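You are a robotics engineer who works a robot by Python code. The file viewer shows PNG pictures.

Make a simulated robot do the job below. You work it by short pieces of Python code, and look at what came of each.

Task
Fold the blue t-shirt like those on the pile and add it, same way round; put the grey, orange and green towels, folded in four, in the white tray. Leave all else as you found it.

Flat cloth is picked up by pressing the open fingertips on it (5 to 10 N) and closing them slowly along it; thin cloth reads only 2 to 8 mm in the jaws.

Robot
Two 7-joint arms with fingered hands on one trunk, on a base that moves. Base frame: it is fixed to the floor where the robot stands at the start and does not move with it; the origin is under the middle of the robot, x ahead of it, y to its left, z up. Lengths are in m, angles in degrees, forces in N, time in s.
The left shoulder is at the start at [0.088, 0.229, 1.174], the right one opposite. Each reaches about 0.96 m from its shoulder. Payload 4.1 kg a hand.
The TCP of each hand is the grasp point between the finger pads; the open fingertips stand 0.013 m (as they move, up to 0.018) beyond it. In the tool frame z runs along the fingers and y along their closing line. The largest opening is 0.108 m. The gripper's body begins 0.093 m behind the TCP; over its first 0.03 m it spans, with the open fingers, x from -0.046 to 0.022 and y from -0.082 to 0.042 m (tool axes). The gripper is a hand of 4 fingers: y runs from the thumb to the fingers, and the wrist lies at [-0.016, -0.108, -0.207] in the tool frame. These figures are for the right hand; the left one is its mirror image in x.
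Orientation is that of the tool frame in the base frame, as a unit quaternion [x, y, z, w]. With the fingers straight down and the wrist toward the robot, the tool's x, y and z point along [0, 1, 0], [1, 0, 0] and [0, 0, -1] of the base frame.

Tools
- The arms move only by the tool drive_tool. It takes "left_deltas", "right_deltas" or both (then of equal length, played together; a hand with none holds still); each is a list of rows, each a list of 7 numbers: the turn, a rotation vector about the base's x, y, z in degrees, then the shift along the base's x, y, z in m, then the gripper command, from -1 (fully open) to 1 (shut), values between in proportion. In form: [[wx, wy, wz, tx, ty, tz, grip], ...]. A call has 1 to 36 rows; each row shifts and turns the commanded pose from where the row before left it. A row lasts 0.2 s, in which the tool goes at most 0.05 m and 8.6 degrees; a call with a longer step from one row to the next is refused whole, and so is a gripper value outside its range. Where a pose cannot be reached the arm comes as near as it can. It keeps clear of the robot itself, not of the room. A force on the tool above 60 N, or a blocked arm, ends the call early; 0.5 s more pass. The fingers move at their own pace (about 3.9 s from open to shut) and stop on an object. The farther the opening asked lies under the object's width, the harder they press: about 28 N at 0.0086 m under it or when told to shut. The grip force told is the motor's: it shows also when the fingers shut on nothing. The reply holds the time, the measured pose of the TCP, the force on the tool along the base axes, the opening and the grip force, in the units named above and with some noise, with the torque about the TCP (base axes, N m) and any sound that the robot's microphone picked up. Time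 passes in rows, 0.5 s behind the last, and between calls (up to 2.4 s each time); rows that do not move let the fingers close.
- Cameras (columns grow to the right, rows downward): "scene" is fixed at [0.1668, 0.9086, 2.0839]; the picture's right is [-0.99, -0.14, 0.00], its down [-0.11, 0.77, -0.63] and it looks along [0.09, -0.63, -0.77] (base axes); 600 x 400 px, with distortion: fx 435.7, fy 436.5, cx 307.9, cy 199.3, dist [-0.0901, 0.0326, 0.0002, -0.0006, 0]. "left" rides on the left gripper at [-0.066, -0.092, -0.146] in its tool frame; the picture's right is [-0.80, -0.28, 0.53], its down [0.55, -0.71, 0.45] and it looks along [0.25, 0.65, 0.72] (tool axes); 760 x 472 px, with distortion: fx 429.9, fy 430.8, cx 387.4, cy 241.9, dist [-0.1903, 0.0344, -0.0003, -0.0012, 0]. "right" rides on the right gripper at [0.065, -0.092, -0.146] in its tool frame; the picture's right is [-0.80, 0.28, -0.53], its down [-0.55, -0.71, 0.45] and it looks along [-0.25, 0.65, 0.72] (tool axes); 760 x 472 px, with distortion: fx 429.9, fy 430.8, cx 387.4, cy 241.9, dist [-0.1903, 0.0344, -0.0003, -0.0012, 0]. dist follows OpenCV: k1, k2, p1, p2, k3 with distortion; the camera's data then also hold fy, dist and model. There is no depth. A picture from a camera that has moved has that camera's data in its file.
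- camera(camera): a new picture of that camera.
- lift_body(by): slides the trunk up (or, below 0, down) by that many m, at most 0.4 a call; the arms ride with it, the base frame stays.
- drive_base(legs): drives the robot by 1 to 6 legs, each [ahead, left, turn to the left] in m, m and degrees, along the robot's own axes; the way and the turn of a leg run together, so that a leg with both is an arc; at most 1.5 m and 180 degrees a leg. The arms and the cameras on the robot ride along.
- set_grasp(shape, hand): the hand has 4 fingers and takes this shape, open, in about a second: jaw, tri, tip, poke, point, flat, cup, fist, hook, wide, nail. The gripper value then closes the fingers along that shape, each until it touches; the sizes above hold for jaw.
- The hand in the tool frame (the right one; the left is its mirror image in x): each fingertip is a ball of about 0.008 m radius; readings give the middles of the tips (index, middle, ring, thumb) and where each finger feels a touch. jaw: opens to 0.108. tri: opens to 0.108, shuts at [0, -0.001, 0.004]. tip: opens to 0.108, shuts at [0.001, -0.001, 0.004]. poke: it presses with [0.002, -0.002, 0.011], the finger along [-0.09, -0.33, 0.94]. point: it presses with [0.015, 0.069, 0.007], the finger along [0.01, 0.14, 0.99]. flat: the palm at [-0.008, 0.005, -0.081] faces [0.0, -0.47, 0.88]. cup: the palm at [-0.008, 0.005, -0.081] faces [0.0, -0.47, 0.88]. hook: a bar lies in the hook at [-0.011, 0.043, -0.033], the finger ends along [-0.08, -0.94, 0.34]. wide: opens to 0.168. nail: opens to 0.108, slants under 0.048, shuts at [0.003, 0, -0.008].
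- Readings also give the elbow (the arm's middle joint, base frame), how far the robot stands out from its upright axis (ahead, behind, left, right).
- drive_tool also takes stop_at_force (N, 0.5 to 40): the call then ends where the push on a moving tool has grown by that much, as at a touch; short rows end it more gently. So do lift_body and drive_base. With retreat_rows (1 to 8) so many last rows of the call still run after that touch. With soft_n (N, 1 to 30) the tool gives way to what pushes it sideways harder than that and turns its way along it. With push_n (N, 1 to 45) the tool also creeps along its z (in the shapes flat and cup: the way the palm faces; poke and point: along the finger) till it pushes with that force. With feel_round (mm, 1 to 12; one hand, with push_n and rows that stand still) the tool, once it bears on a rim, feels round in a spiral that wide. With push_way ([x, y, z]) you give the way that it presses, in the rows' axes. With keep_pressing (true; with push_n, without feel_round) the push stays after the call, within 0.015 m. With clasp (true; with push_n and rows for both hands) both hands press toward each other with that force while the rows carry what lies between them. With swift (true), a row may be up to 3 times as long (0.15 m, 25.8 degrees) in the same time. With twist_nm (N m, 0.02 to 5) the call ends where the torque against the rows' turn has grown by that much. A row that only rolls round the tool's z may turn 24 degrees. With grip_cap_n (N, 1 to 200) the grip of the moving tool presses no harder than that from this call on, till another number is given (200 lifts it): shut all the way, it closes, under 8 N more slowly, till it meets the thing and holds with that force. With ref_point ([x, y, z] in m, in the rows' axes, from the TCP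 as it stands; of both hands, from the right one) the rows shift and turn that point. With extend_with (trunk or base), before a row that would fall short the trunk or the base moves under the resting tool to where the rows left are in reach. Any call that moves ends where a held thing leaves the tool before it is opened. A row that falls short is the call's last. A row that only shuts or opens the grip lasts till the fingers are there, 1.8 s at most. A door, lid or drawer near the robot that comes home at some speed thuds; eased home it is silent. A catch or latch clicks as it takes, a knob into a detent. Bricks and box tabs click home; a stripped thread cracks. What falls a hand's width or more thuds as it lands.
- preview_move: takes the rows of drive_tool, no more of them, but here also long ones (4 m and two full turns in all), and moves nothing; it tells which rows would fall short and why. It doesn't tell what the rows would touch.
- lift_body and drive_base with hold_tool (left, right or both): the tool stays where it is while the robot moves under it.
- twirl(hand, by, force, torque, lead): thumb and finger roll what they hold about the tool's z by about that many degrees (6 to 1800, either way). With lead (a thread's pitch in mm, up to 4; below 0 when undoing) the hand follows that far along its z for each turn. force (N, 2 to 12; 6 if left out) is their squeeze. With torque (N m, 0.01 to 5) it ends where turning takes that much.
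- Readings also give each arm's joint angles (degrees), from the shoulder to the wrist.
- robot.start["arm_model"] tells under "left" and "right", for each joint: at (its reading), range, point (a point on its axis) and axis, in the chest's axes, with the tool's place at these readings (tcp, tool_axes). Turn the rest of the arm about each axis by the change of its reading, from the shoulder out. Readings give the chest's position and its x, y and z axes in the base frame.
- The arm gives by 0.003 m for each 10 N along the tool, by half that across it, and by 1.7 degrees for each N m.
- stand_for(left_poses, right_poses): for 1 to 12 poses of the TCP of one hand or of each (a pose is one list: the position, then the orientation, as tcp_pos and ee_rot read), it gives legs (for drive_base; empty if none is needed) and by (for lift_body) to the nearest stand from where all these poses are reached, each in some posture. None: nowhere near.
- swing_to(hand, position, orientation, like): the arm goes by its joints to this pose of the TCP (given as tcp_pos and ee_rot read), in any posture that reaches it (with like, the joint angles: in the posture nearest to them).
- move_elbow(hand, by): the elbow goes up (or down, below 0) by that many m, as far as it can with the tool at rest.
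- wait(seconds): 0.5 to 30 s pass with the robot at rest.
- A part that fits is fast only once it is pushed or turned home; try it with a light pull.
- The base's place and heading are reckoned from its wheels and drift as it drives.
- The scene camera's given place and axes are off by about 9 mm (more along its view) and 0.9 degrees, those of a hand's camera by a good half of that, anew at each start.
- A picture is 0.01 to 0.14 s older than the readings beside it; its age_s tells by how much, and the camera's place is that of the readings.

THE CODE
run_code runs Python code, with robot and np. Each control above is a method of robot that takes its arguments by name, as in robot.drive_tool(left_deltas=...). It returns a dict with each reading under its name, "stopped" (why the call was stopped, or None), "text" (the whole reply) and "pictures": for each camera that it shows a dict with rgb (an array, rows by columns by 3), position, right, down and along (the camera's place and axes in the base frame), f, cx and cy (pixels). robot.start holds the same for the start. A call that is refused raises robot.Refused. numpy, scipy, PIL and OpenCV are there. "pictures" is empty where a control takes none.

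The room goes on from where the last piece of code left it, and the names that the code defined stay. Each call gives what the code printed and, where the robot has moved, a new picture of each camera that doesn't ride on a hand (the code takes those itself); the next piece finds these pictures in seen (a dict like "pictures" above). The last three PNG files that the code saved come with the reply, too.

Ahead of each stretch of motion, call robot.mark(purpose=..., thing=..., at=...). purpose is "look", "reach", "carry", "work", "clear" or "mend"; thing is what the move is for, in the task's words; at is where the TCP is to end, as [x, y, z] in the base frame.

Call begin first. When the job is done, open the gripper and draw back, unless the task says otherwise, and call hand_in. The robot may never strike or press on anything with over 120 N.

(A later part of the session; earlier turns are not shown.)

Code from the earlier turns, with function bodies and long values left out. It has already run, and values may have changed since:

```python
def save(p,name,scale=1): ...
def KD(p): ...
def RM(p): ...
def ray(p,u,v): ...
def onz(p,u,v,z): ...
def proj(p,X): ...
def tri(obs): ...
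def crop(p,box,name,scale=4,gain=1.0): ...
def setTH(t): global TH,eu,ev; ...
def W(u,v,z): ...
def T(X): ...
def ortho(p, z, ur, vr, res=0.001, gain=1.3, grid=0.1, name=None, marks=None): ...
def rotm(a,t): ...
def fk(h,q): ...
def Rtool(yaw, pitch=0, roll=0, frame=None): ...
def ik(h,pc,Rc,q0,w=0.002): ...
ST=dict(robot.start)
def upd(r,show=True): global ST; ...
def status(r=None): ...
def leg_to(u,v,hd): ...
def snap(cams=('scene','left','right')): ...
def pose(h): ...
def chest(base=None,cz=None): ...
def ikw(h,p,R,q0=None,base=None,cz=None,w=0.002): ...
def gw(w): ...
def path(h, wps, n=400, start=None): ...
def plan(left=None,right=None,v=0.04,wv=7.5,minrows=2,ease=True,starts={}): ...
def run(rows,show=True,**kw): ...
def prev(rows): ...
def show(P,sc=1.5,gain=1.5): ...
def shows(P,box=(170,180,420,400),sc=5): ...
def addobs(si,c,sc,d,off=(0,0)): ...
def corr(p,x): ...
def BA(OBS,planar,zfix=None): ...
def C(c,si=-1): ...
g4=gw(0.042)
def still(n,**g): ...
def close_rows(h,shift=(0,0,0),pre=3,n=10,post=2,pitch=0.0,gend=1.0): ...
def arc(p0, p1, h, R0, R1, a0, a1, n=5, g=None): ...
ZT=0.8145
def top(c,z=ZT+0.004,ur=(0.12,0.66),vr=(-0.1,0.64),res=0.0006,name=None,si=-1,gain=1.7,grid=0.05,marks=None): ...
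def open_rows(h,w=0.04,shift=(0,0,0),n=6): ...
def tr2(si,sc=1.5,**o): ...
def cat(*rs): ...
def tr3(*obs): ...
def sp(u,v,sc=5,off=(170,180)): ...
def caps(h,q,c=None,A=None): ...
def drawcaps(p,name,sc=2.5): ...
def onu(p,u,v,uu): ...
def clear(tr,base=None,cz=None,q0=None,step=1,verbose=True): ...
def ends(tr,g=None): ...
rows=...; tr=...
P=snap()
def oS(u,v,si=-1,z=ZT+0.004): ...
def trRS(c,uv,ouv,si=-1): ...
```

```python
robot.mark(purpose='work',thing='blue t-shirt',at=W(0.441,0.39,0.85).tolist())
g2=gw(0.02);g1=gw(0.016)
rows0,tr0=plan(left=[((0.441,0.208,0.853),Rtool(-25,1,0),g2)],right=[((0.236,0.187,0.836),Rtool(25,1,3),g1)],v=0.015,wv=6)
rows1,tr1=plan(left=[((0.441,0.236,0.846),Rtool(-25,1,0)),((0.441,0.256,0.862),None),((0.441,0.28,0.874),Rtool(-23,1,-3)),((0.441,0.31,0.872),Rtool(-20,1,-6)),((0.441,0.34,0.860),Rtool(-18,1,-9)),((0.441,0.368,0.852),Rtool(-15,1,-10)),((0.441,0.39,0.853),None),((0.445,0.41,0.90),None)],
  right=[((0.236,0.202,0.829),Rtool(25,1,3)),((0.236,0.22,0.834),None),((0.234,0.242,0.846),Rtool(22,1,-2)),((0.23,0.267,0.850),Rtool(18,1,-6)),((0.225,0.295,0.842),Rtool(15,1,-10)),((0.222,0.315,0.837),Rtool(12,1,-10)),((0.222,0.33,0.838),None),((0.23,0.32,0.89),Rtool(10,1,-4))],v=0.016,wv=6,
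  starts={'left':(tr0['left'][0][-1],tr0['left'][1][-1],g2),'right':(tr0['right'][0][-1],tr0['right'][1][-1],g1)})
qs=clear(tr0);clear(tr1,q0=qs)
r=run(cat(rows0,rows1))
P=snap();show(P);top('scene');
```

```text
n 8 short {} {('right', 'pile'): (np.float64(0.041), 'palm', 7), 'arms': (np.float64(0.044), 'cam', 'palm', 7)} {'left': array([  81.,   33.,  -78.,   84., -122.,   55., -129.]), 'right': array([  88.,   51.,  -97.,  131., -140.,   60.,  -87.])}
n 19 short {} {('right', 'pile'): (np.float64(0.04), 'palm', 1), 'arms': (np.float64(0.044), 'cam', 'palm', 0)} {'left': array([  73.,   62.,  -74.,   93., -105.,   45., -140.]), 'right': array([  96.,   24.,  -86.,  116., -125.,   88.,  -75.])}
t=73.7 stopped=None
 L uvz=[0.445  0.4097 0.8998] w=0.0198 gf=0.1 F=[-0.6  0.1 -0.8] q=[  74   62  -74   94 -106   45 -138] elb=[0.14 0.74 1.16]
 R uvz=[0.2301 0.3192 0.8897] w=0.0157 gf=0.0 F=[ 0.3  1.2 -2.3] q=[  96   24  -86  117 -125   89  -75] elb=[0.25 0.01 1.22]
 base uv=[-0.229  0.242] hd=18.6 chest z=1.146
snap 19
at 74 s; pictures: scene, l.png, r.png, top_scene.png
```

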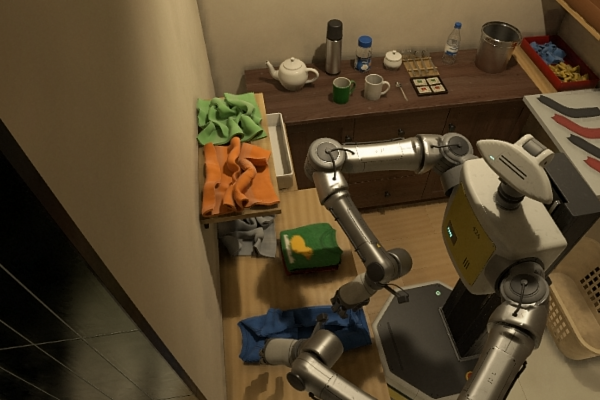

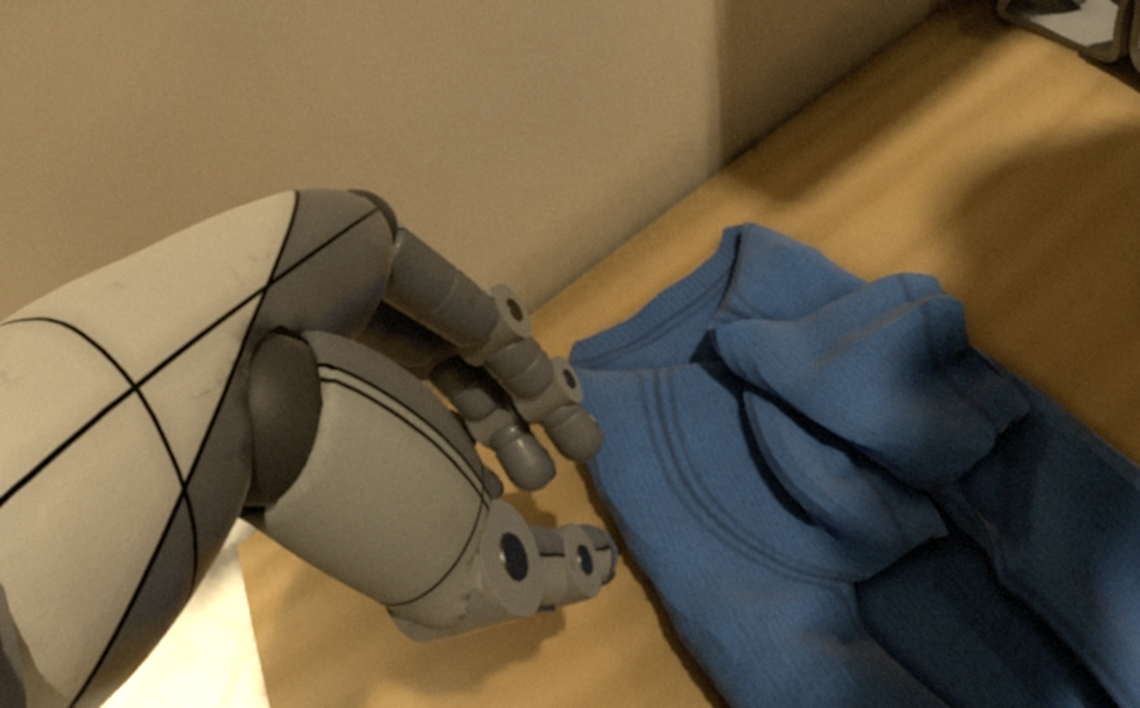

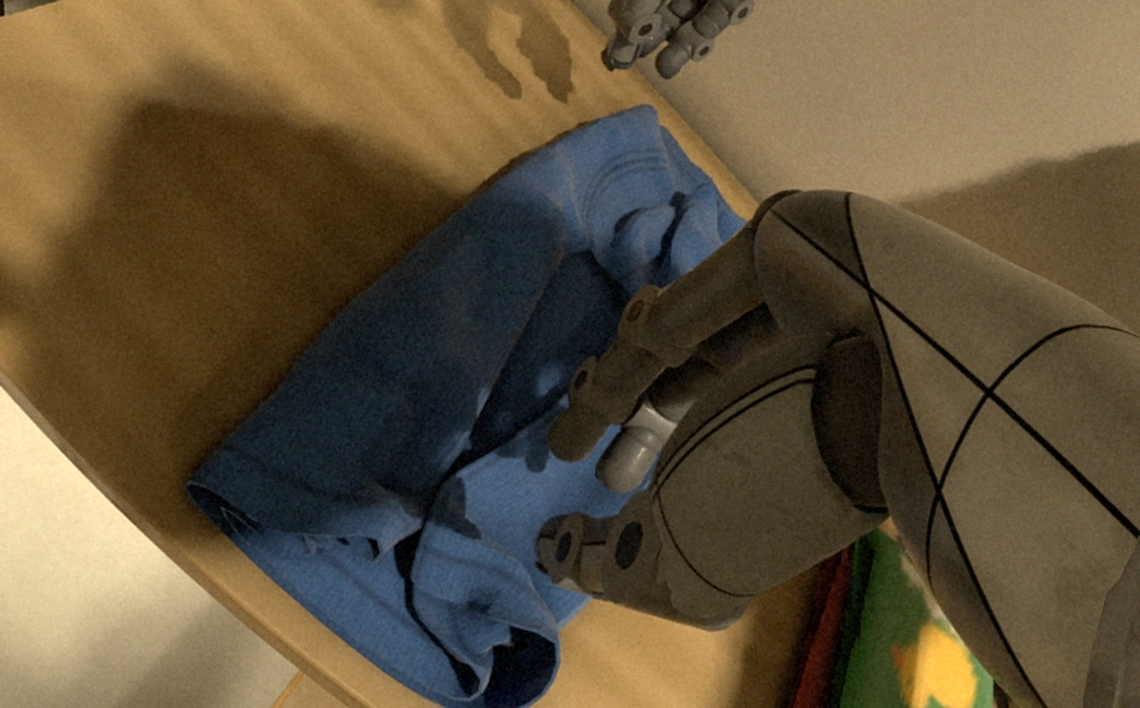

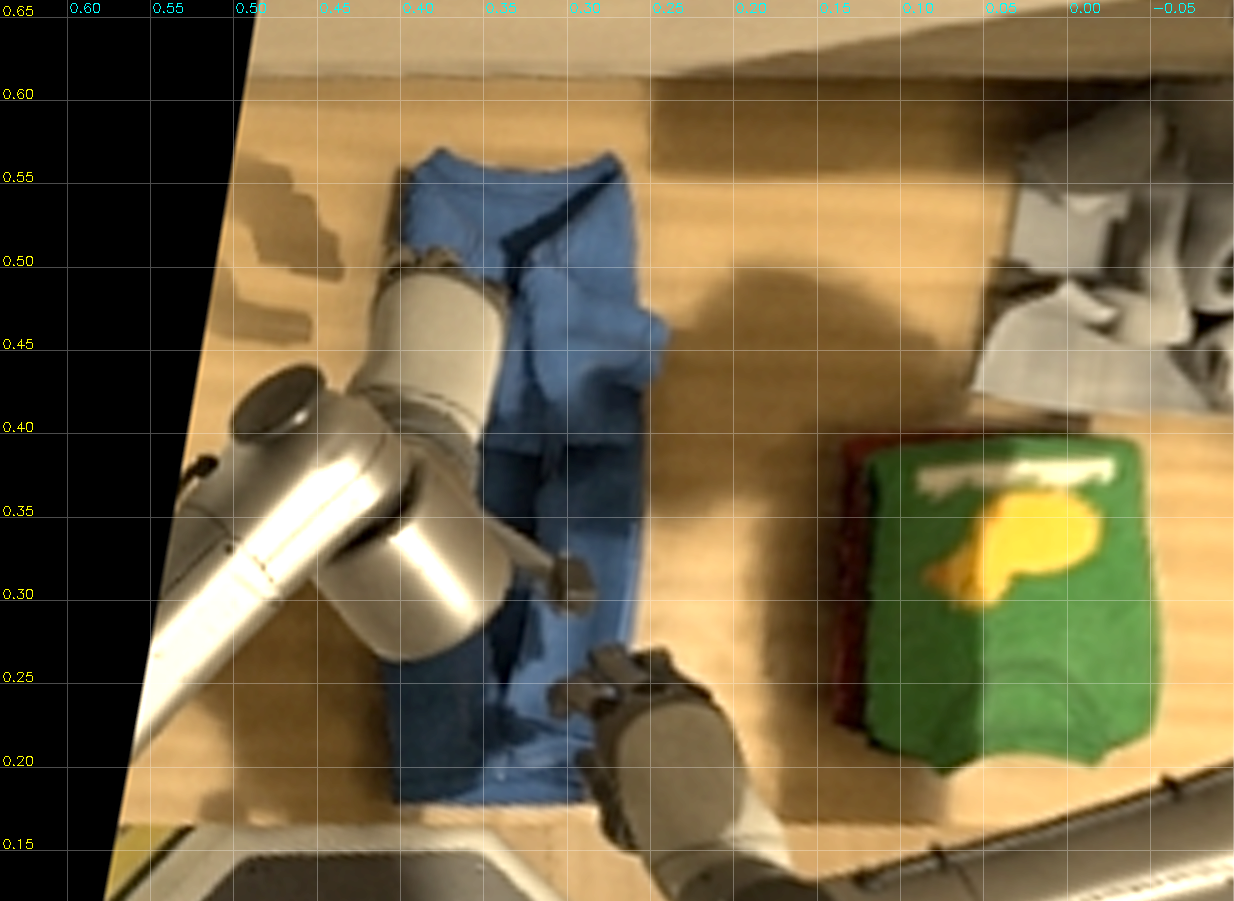

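```python
top('left',ur=(0.3,0.62),vr=(0.18,0.46),res=0.0004,gain=2.0)
top('right',ur=(0.14,0.42),vr=(0.18,0.46),res=0.0004,gain=2.0)
trRS('left',(938,277),(0.472,0.245));trRS('left',(1030,408),(0.43,0.252));trRS('left',(962,303),(0.458,0.24))
trRS('left',(712,330),(0.513,0.337))
crop(P['left'],(440,130,760,400),'c.png',4,2.0)
```

```text
[0.4699 0.2346 0.8096] [0.0062, 0.0062]
[0.428  0.1877 0.6847] [0.0034, 0.0034]
[0.4573 0.2275 0.7974] [0.0027, 0.0027]
[0.5137 0.3306 0.8235] [0.0079, 0.0079]
at 74 s; pictures: top_left.png, top_right.png, c.png
```

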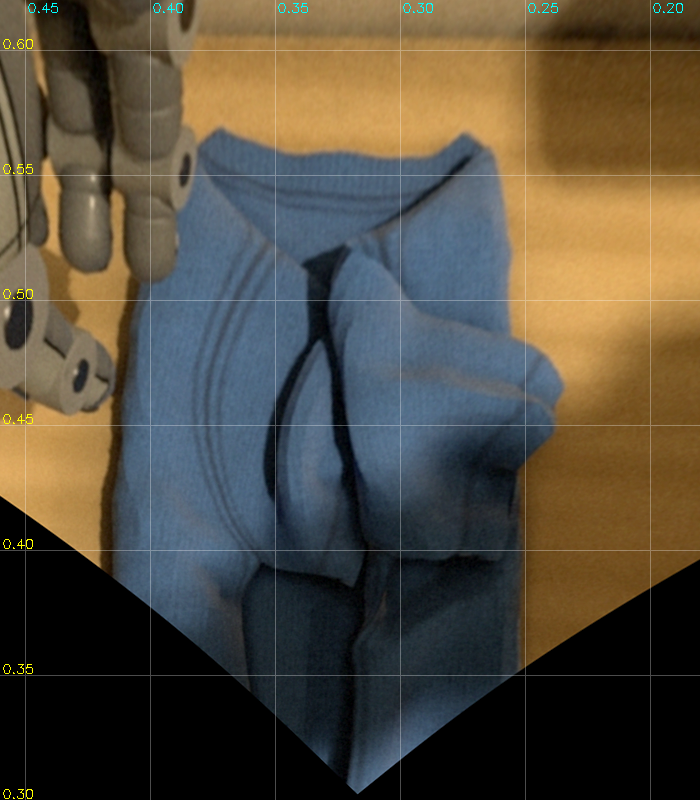

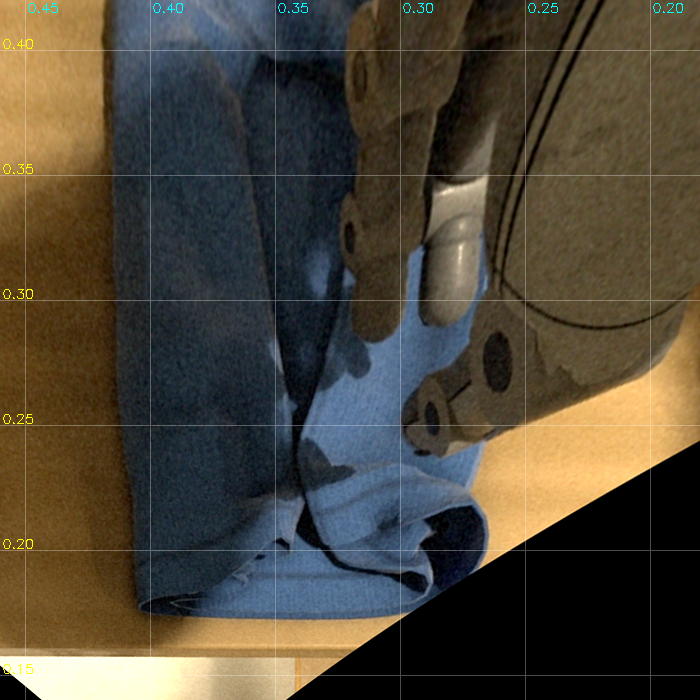

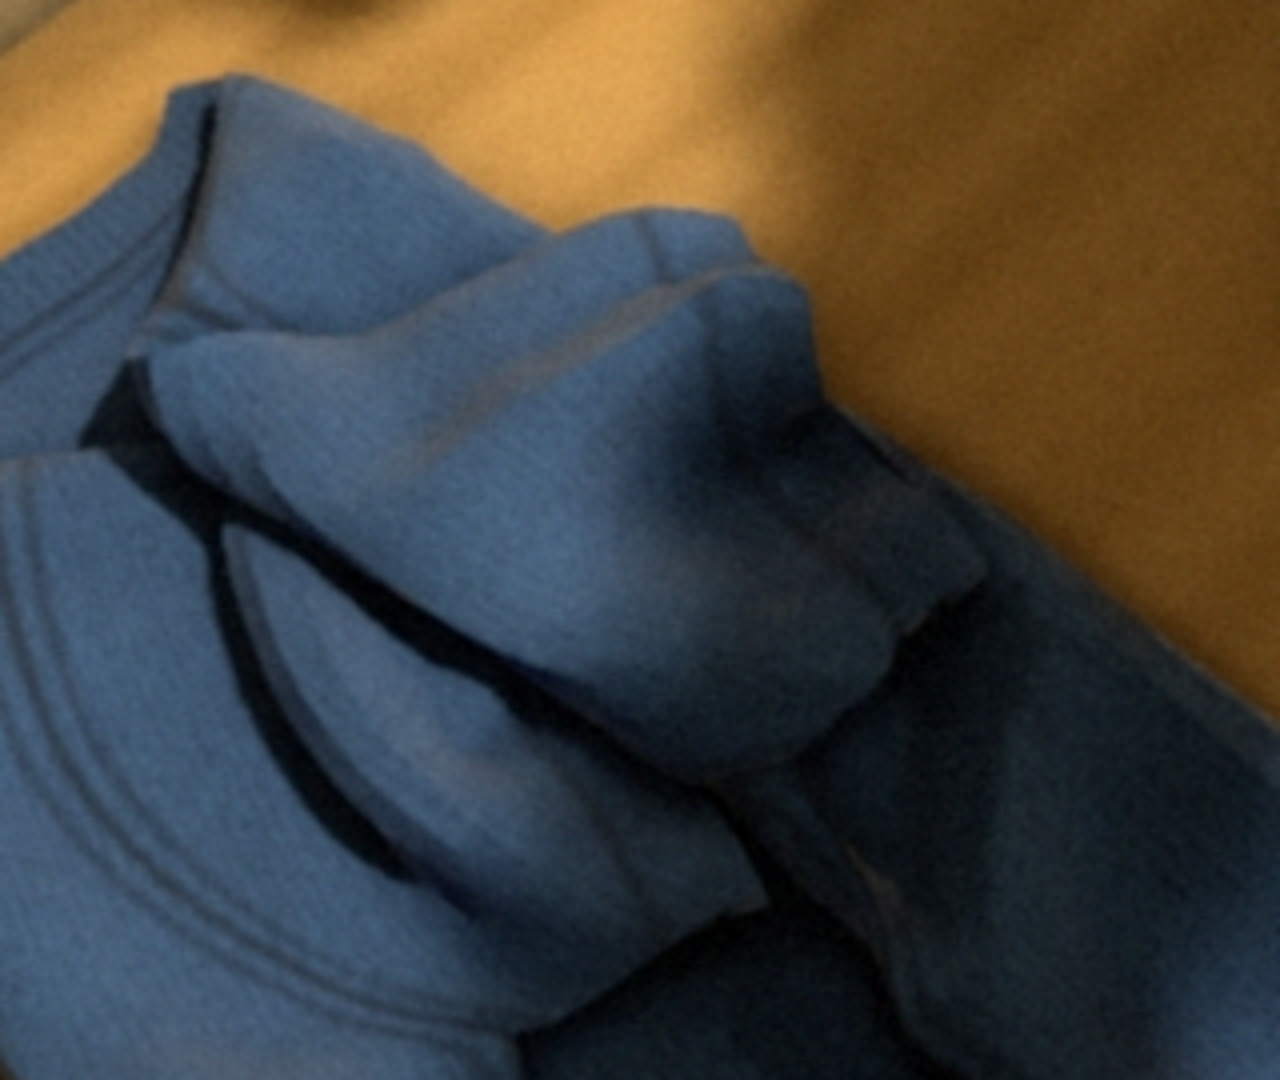

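```python
def s15(u,v): return ((u+.5)/1.5-.5,(v+.5)/1.5-.5)
for a,b in (((1030,408),sp(715,478,6,(260,0))),((1030,408),sp(630,512,6,(260,0))),((955,297),sp(895,420,6,(260,0))),((938,277),sp(995,235,6,(260,0))),((955,297),sp(995,235,6,(260,0))),((938,277),sp(935,500,6,(260,0))),((712,330),sp(490,75,6,(260,0)))):
    tr3(('left',19,*s15(*a)),('right',18,*b))
for h,p,rs in(('left',(0.445,0.275,0.858),((-10,0,40),(-10,0,30),(-20,10,35))),('left',(0.445,0.37,0.868),((10,0,-70),(15,0,-78)))):
    for rr in rs:
        tr_={'left':(np.array([W(*p)]),np.array([Rtool(*rr)]))};print(p,rr);clear(tr_)
```

```text
[0.3923 0.2706 0.8438] [0.004, 0.004]
[0.392  0.2709 0.8355] [0.0007, 0.0007]
[0.4378 0.2578 0.847 ] [0.0009, 0.0009]
[0.4373 0.2686 0.8725] [0.0019, 0.0019]
[0.428  0.2702 0.8745] [0.0044, 0.0044]
[0.4551 0.246  0.8349] [0.0008, 0.0008]
[0.5144 0.3315 0.8079] [0.0161, 0.0161]
(0.445, 0.275, 0.858) (-10, 0, 40)
n 1 short {} {('left', 'shelf'): (np.float64(0.038), 'wrist', 0), ('left', 'pile'): (np.float64(0.058), 'cam', 0), 'arms': (np.float64(0.041), 'upper', 'wrist', 0)} {'left': array([  93.,   19.,  -94.,   78., -132.,   89., -120.])}
(0.445, 0.275, 0.858) (-10, 0, 30)
n 1 short {} {('left', 'shelf'): (np.float64(0.055), 'wrist', 0)} {'left': array([  91.,   25.,  -90.,   82., -131.,   83., -118.])}
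(0.445, 0.275, 0.858) (-20, 10, 35)
n 1 short {} {'arms': (np.float64(0.014), 'wrist', 'palm', 0)} {'left': array([  87.,   27.,  -89.,   93., -148.,   86., -116.])}
(0.445, 0.37, 0.868) (10, 0, -70)
n 1 short {} {('left', 'table'): (np.float64(0.019), 'wrist', 0)} {'left': array([  30.,   49.,  -42.,   89.,  -81.,   12., -146.])}
(0.445, 0.37, 0.868) (15, 0, -78)
n 1 short {} {('left', 'table'): (np.float64(0.021), 'palm', 0)} {'left': array([  42.,   57.,  -64.,   90.,  -99.,  -11., -110.])}
at 74 s; pictures: none, as the robot has not moved
```

```python
robot.mark(purpose='mend',thing='blue t-shirt',at=W(0.44,0.275,0.853).tolist())
g45=gw(0.048);g3=gw(0.03)
rows,tr=plan(left=[((0.442,0.33,0.915),Rtool(-10,1,15),g45),((0.44,0.268,0.885),Rtool(-5,1,33),g45),((0.44,0.274,0.853),Rtool(-5,1,35),g45)],
   right=[((0.20,0.305,0.872),Rtool(5,1,0),g3),((0.197,0.295,0.848),Rtool(5,0,0),g3),((0.197,0.284,0.834),Rtool(5,0,0),g3)],v=0.025,wv=6.5)
clear(tr);r=prev(rows)
if 'every row' in r['text']:
    r=run(rows)
    P=snap();show(P)
```

```text
n 12 short {} {('left', 'shelf'): (np.float64(0.025), 'wrist', 9), ('left', 'towels'): (np.float64(0.044), 'wrist', 9), 'arms': (np.float64(0.04), 'wrist', 'fore1', 9)} {'left': array([  91.,   20.,  -91.,   78., -132.,   90., -116.]), 'right': array([  89.,   25.,  -90.,  124., -132.,   91.,  -63.])}
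11 rows; every row is in reach
left fingertips at the last pose, as now bent (base frame): [[0.354, 0.393, 0.845], [0.351, 0.408, 0.856], [0.35, 0.42, 0.869], [0.318, 0.393, 0.851]]
right fingertips at the last pose, as now bent (base frame): [[0.112, 0.344, 0.831], [0.12, 0.327, 0.831], [0.127, 0.311, 0.835], [0.086, 0.324, 0.832]]
t=77.0 stopped=None
 L uvz=[0.4399 0.2737 0.8533] w=0.0459 gf=0.1 F=[-0.5 -0.2  0. ] q=[  92   21  -91   79 -131   90 -115] elb=[0.24 0.47 1.18]
 R uvz=[0.1973 0.2842 0.8351] w=0.0286 gf=0.1 F=[-0.2  0.4 -0.4] q=[  90   25  -90  124 -132   91  -63] elb=[ 0.25 -0.    1.17]
 base uv=[-0.229  0.242] hd=18.6 chest z=1.146
snap 20
at 77 s; pictures: scene, l.png, r.png
```

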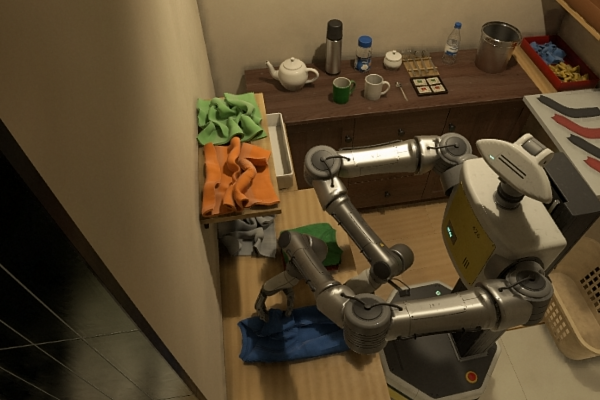

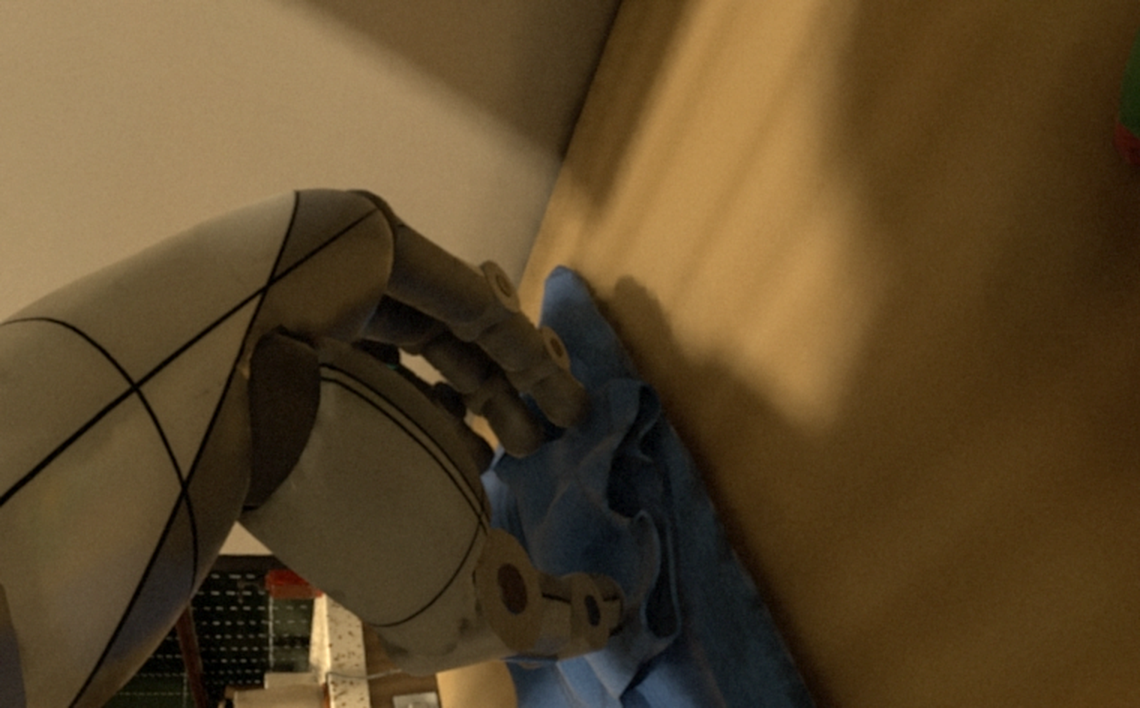

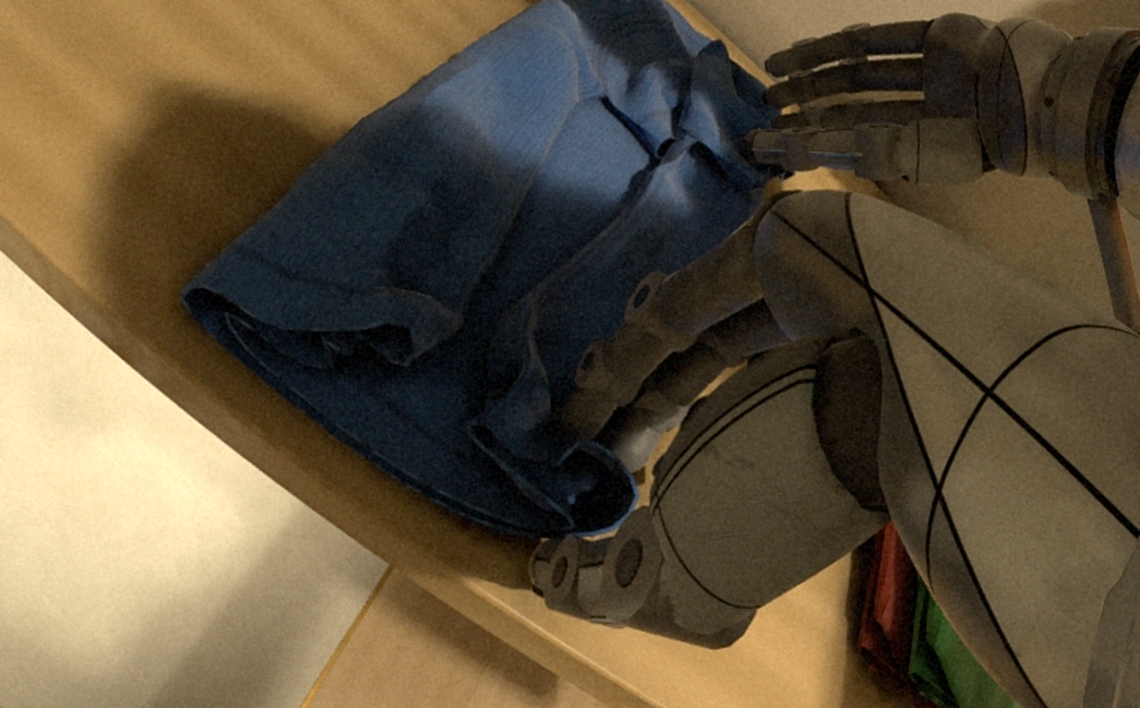

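```python
rows=dict(left_deltas=close_rows('left',(0,0,0),pre=1,n=9,post=2),right_deltas=[[0,0,0]+list(W(0,-0.0005,-0.0005))+[g3] for _ in range(8)]+[[0]*6+[g3]]*4)
rows['left_deltas'][0][5]=-0.004
r=run(rows,grip_cap_n=12)
print(ST['left_fingertips'])
P=snap();show(P)
```

```text
t=81.0 stopped=None
 L uvz=[0.4399 0.2737 0.8499] w=0.0068 gf=12.2 F=[-0.6  0.9  0. ] q=[  91   20  -91   79 -131   90 -115] elb=[0.24 0.47 1.17]
 R uvz=[0.1968 0.2799 0.8314] w=0.0299 gf=0.0 F=[-3.   1.4  1.1] q=[  89   25  -91  124 -133   91  -63] elb=[ 0.25 -0.01  1.17]
 base uv=[-0.229  0.242] hd=18.6 chest z=1.146
[[-0.008, 0.0101, 0.004], [0.0098, 0.0088, 0.0025], [0.0269, 0.0068, 0.0], [-0.0021, -0.0044, 0.0014]]
snap 21
at 81 s; pictures: scene, l.png, r.png
```

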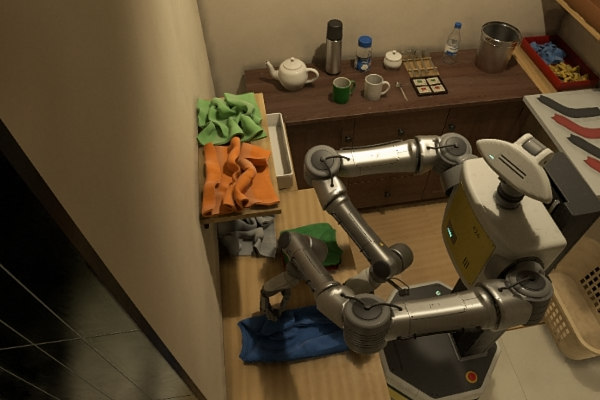

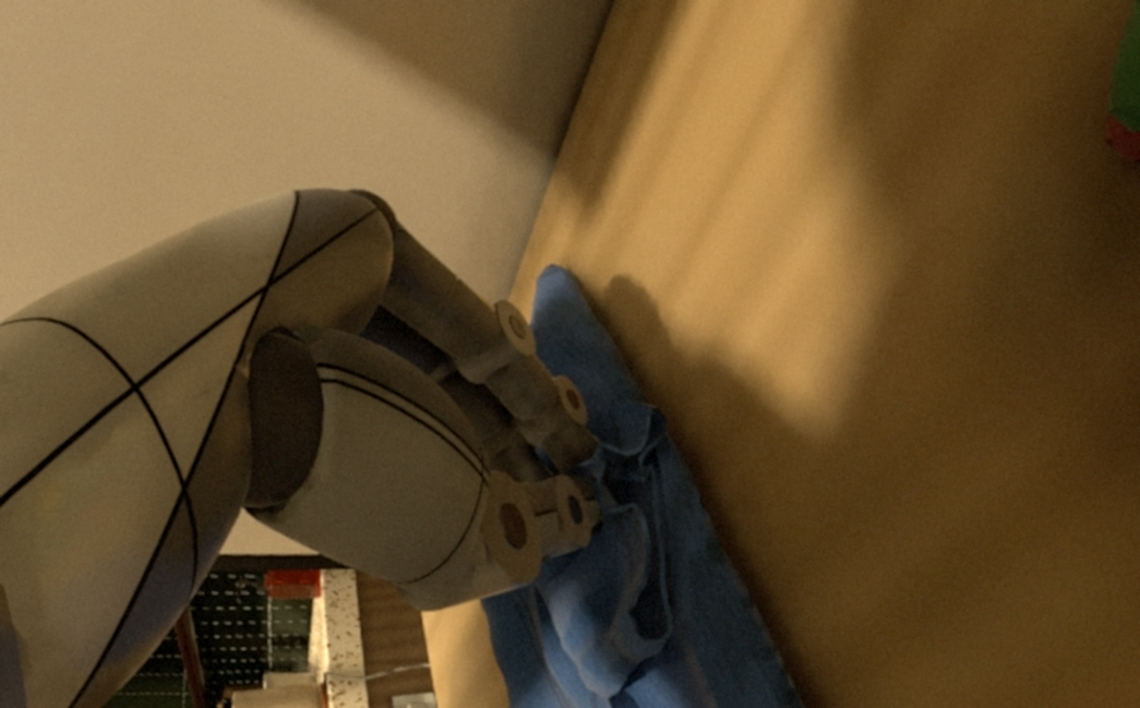

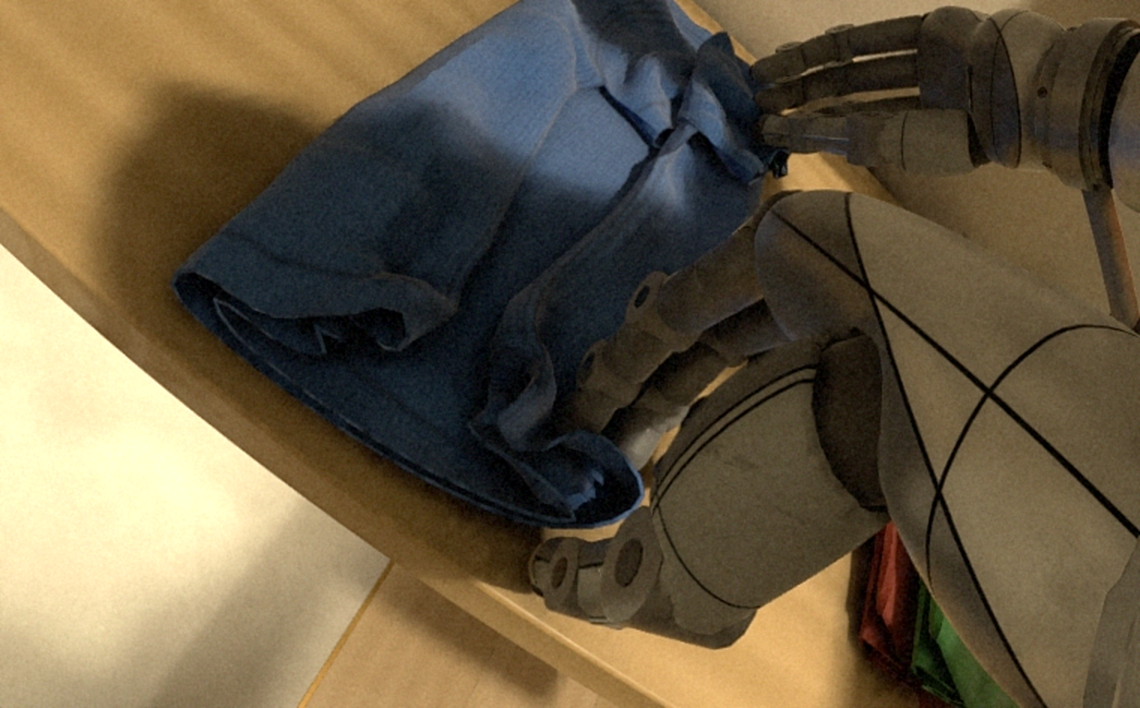

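```python
robot.mark(purpose='mend',thing='blue t-shirt',at=W(0.446,0.347,0.868).tolist())
rows,tr=plan(left=[((0.441,0.274,0.878),Rtool(-3,1,12)),((0.443,0.275,0.915),Rtool(2,1,-16)),((0.445,0.303,0.917),Rtool(8,0,-42)),((0.446,0.337,0.893),Rtool(14,0,-62)),((0.446,0.347,0.868),Rtool(18,0,-73))],v=0.02,wv=7)
clear(tr);r=prev(rows)
if 'every row' in r['text']:
    r=run(rows)
    P=snap();show(P);top('scene')
```

```text
n 19 short {} {('left', 'shelf'): (np.float64(0.042), 'wrist', 0), ('left', 'table'): (np.float64(0.029), 'palm', 18), 'arms': (np.float64(0.057), 'wrist', 'fore', 2)} {'left': array([  33.,   50.,  -41.,   98., -146.,   16.,  -75.])}
18 rows; every row is in reach
left fingertips at the last pose, as now bent (base frame): [[0.332, 0.466, 0.874], [0.326, 0.471, 0.857], [0.321, 0.476, 0.842], [0.318, 0.462, 0.869]]
t=85.8 stopped=None
 L uvz=[0.4456 0.3469 0.8669] w=0.0000 gf=11.9 F=[-5.4 -1.  -3. ] q=[  32   50  -40   99 -146   17  -76] elb=[0.05 0.74 0.95]
 R uvz=[0.1974 0.2807 0.8315] w=0.0286 gf=0.1 F=[-2.9  0.   1.1] q=[  89   26  -90  124 -133   91  -63] elb=[ 0.25 -0.01  1.17]
 base uv=[-0.229  0.242] hd=18.6 chest z=1.145
snap 22
at 86 s; pictures: scene, l.png, r.png, top_scene.png
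```

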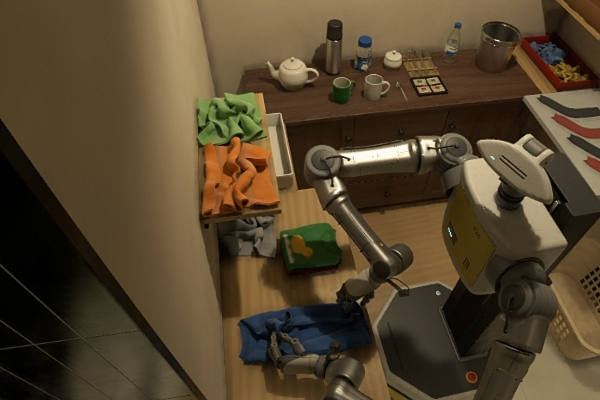

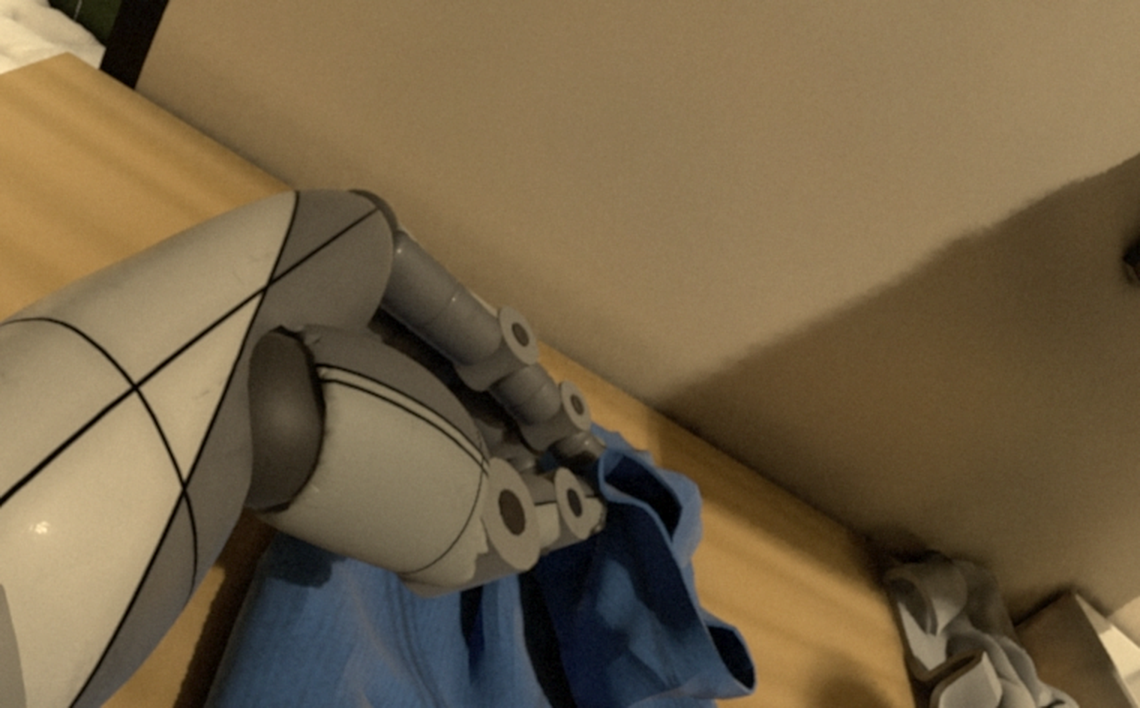

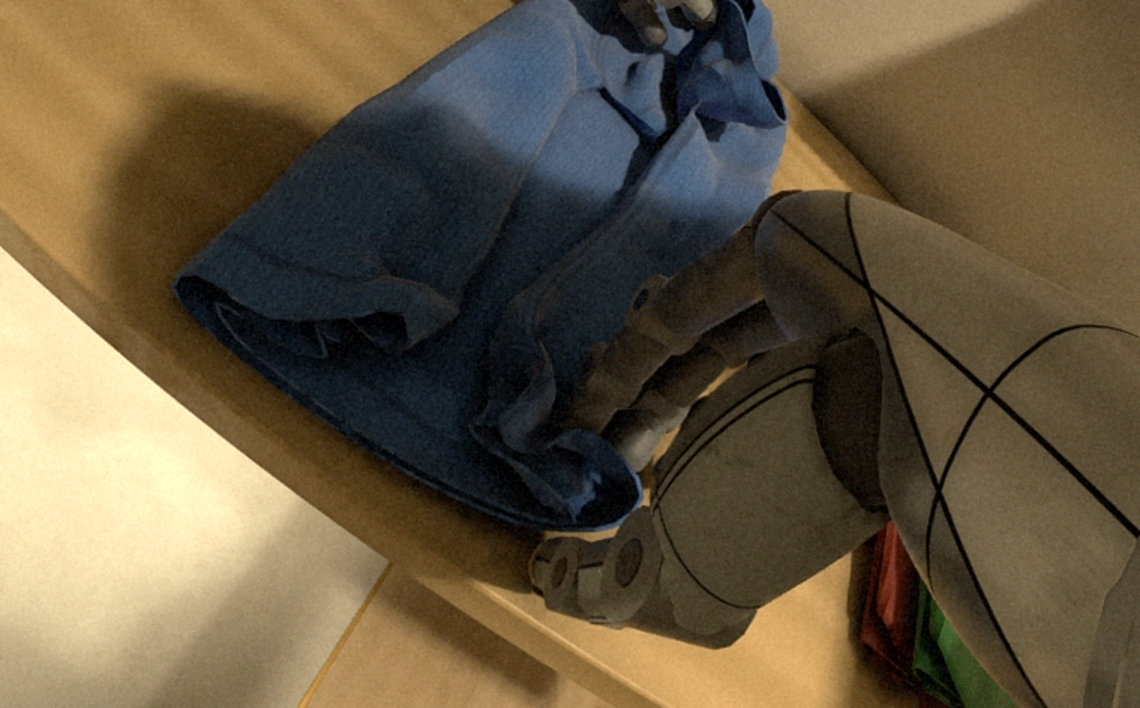

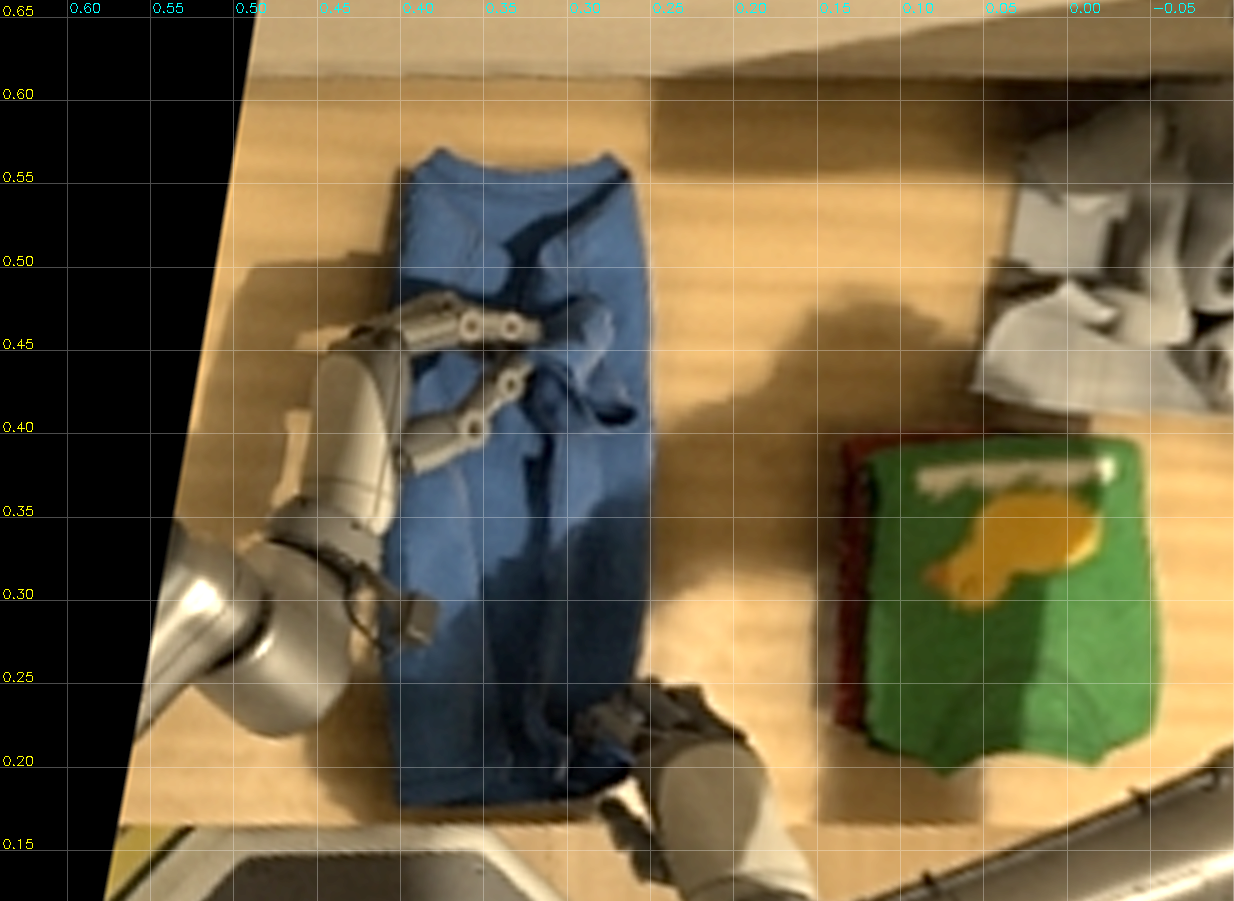

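```python
rows,tr=plan(left=[((0.447,0.365,0.87),Rtool(18,0,-73)),((0.449,0.385,0.868),Rtool(18,0,-73))],v=0.012,wv=7)
r=run(rows)
P=snap();show(P);top('scene');
```

```text
t=87.5 stopped=None
 L uvz=[0.449  0.3852 0.8681] w=0.0000 gf=11.5 F=[-5.4  0.2 -3.3] q=[  34   56  -44   97 -141   11  -75] elb=[0.04 0.77 0.98]
 R uvz=[0.1971 0.2808 0.8313] w=0.0295 gf=0.0 F=[-2.8  0.2  0.8] q=[  89   26  -90  124 -133   91  -63] elb=[ 0.25 -0.01  1.17]
 base uv=[-0.229  0.242] hd=18.6 chest z=1.145
snap 23
at 88 s; pictures: scene, l.png, r.png, top_scene.png
```

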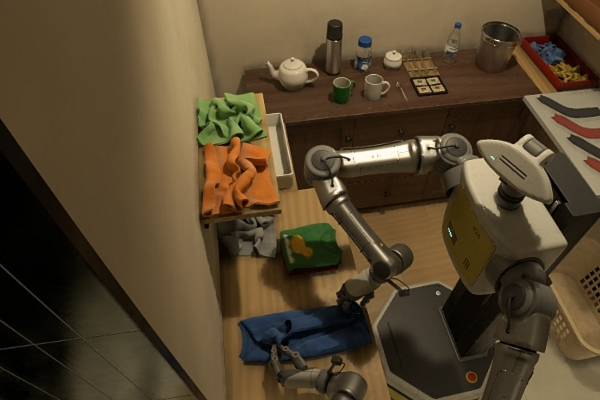

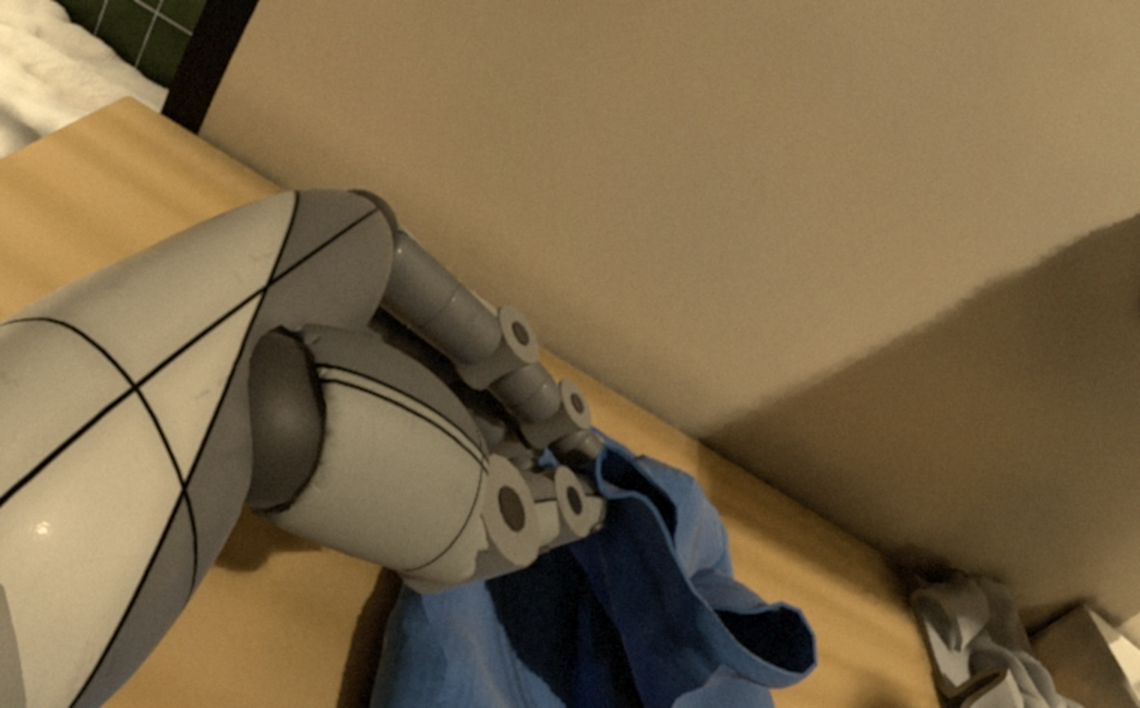

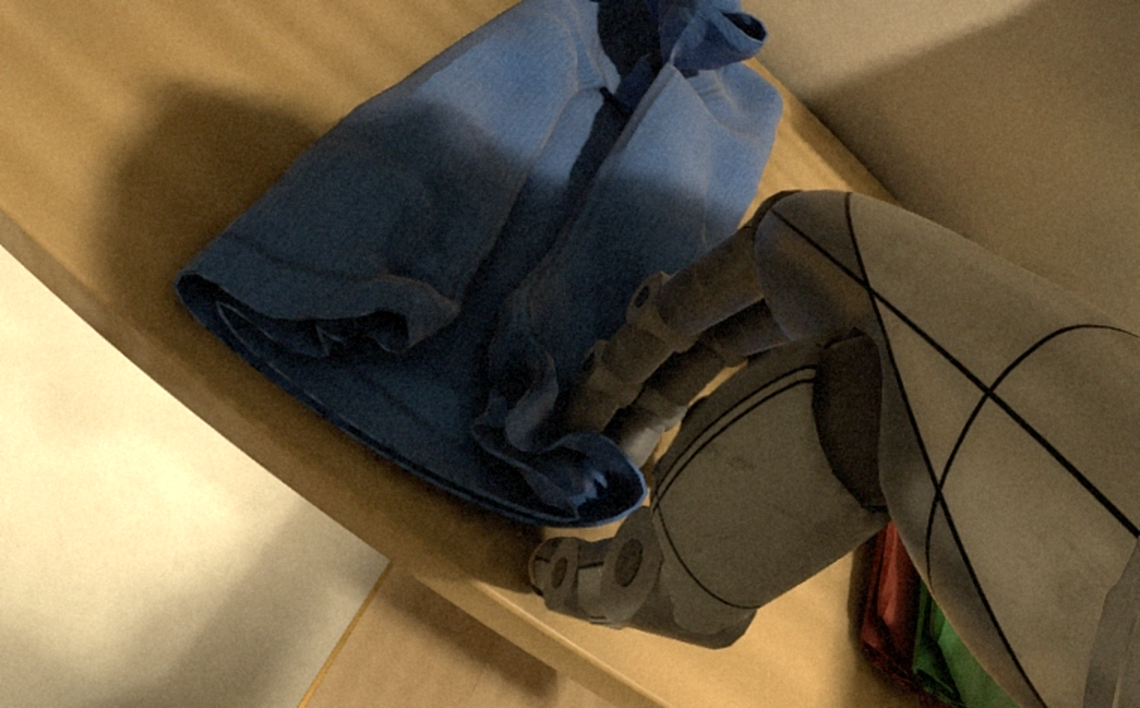

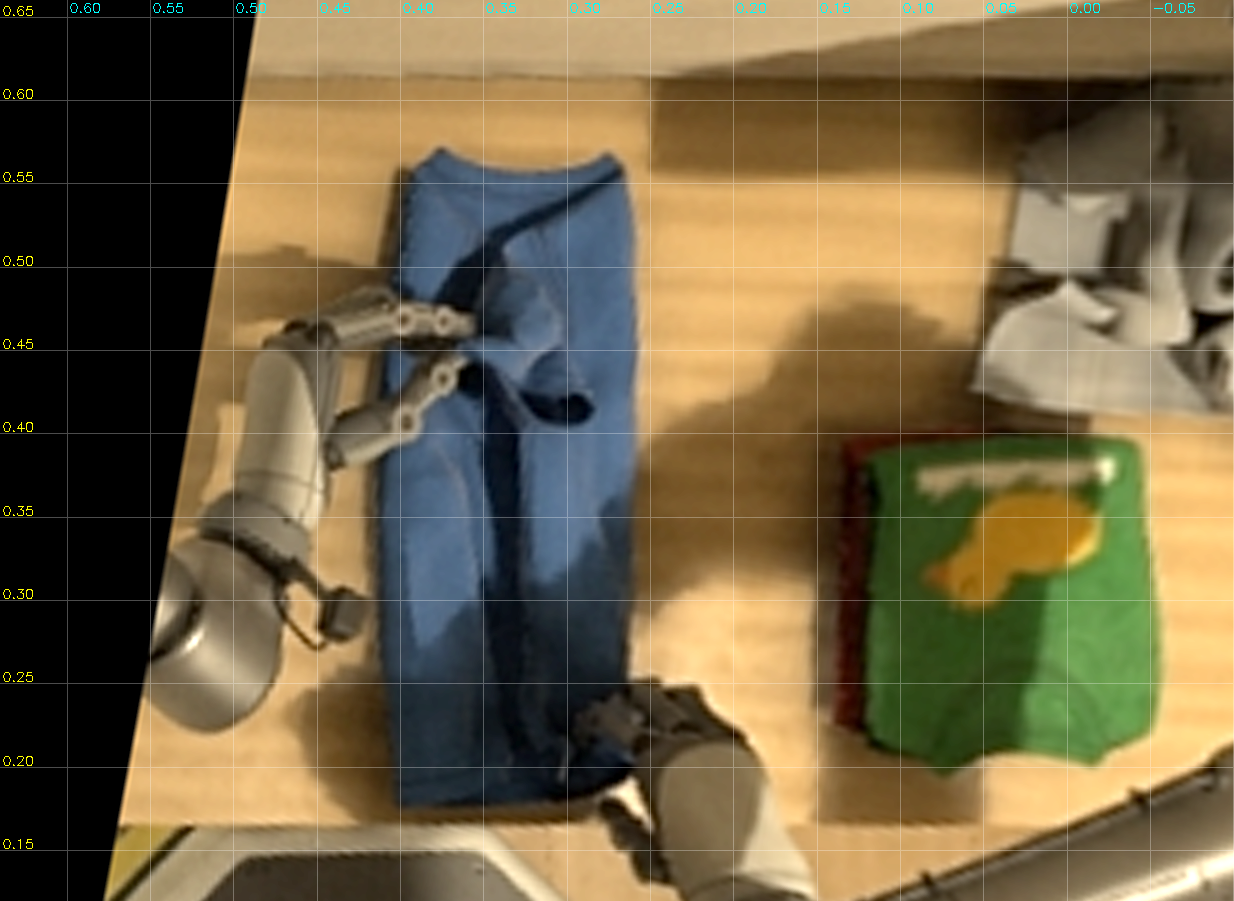

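```python
g25=gw(0.026)
rows0,tr0=plan(right=[((0.215,0.275,0.875),Rtool(8,1,0),g25),((0.35,0.255,0.895),Rtool(14,3,-6),g25),((0.418,0.26,0.875),Rtool(15,3,-10),g25),((0.421,0.288,0.865),Rtool(15,2,-10),g25)],v=0.035)
qs=clear(tr0)
st={'left':(pose('left')[0],pose('left')[1],g3),'right':(tr0['right'][0][-1],tr0['right'][1][-1],g25)}
rows1,tr1=plan(left=[((0.449,0.388,0.869),Rtool(18,0,-73),g3),((0.449,0.42,0.88),Rtool(15,0,-68),g3),((0.45,0.48,0.90),Rtool(8,0,-55),g4),((0.45,0.52,0.92),Rtool(0,0,-40),g4),((0.45,0.54,0.93),Rtool(-8,0,-30),g4)],
  right=[((0.423,0.30,0.862),Rtool(15,2,-10)),((0.428,0.33,0.854),Rtool(15,1,-10)),((0.432,0.36,0.848),None),((0.434,0.385,0.847),None),((0.43,0.375,0.89),Rtool(15,1,-5))],v=0.018,wv=6,starts=st)
clear(tr1,q0=qs);
```

```text
n 11 short {} {('left', 'table'): (np.float64(0.031), 'palm', 0), ('right', 'shelf'): (np.float64(0.032), 'fore', 9), ('right', 'towels'): (np.float64(0.041), 'fore', 9)} {'right': array([  94.,   29.,  -92.,   88., -125.,   66., -106.])}
n 15 short {} {('left', 'table'): (np.float64(0.029), 'palm', 0), ('right', 'shelf'): (np.float64(0.029), 'fore1', 5), ('right', 'towels'): (np.float64(0.037), 'fore1', 4)} {'left': array([ 115.,   61., -144.,   88., -158.,  -19.,  -43.]), 'right': array([  95.,   20.,  -87.,   76., -119.,   65., -111.])}
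at 88 s; pictures: none, as the robot has not moved
```

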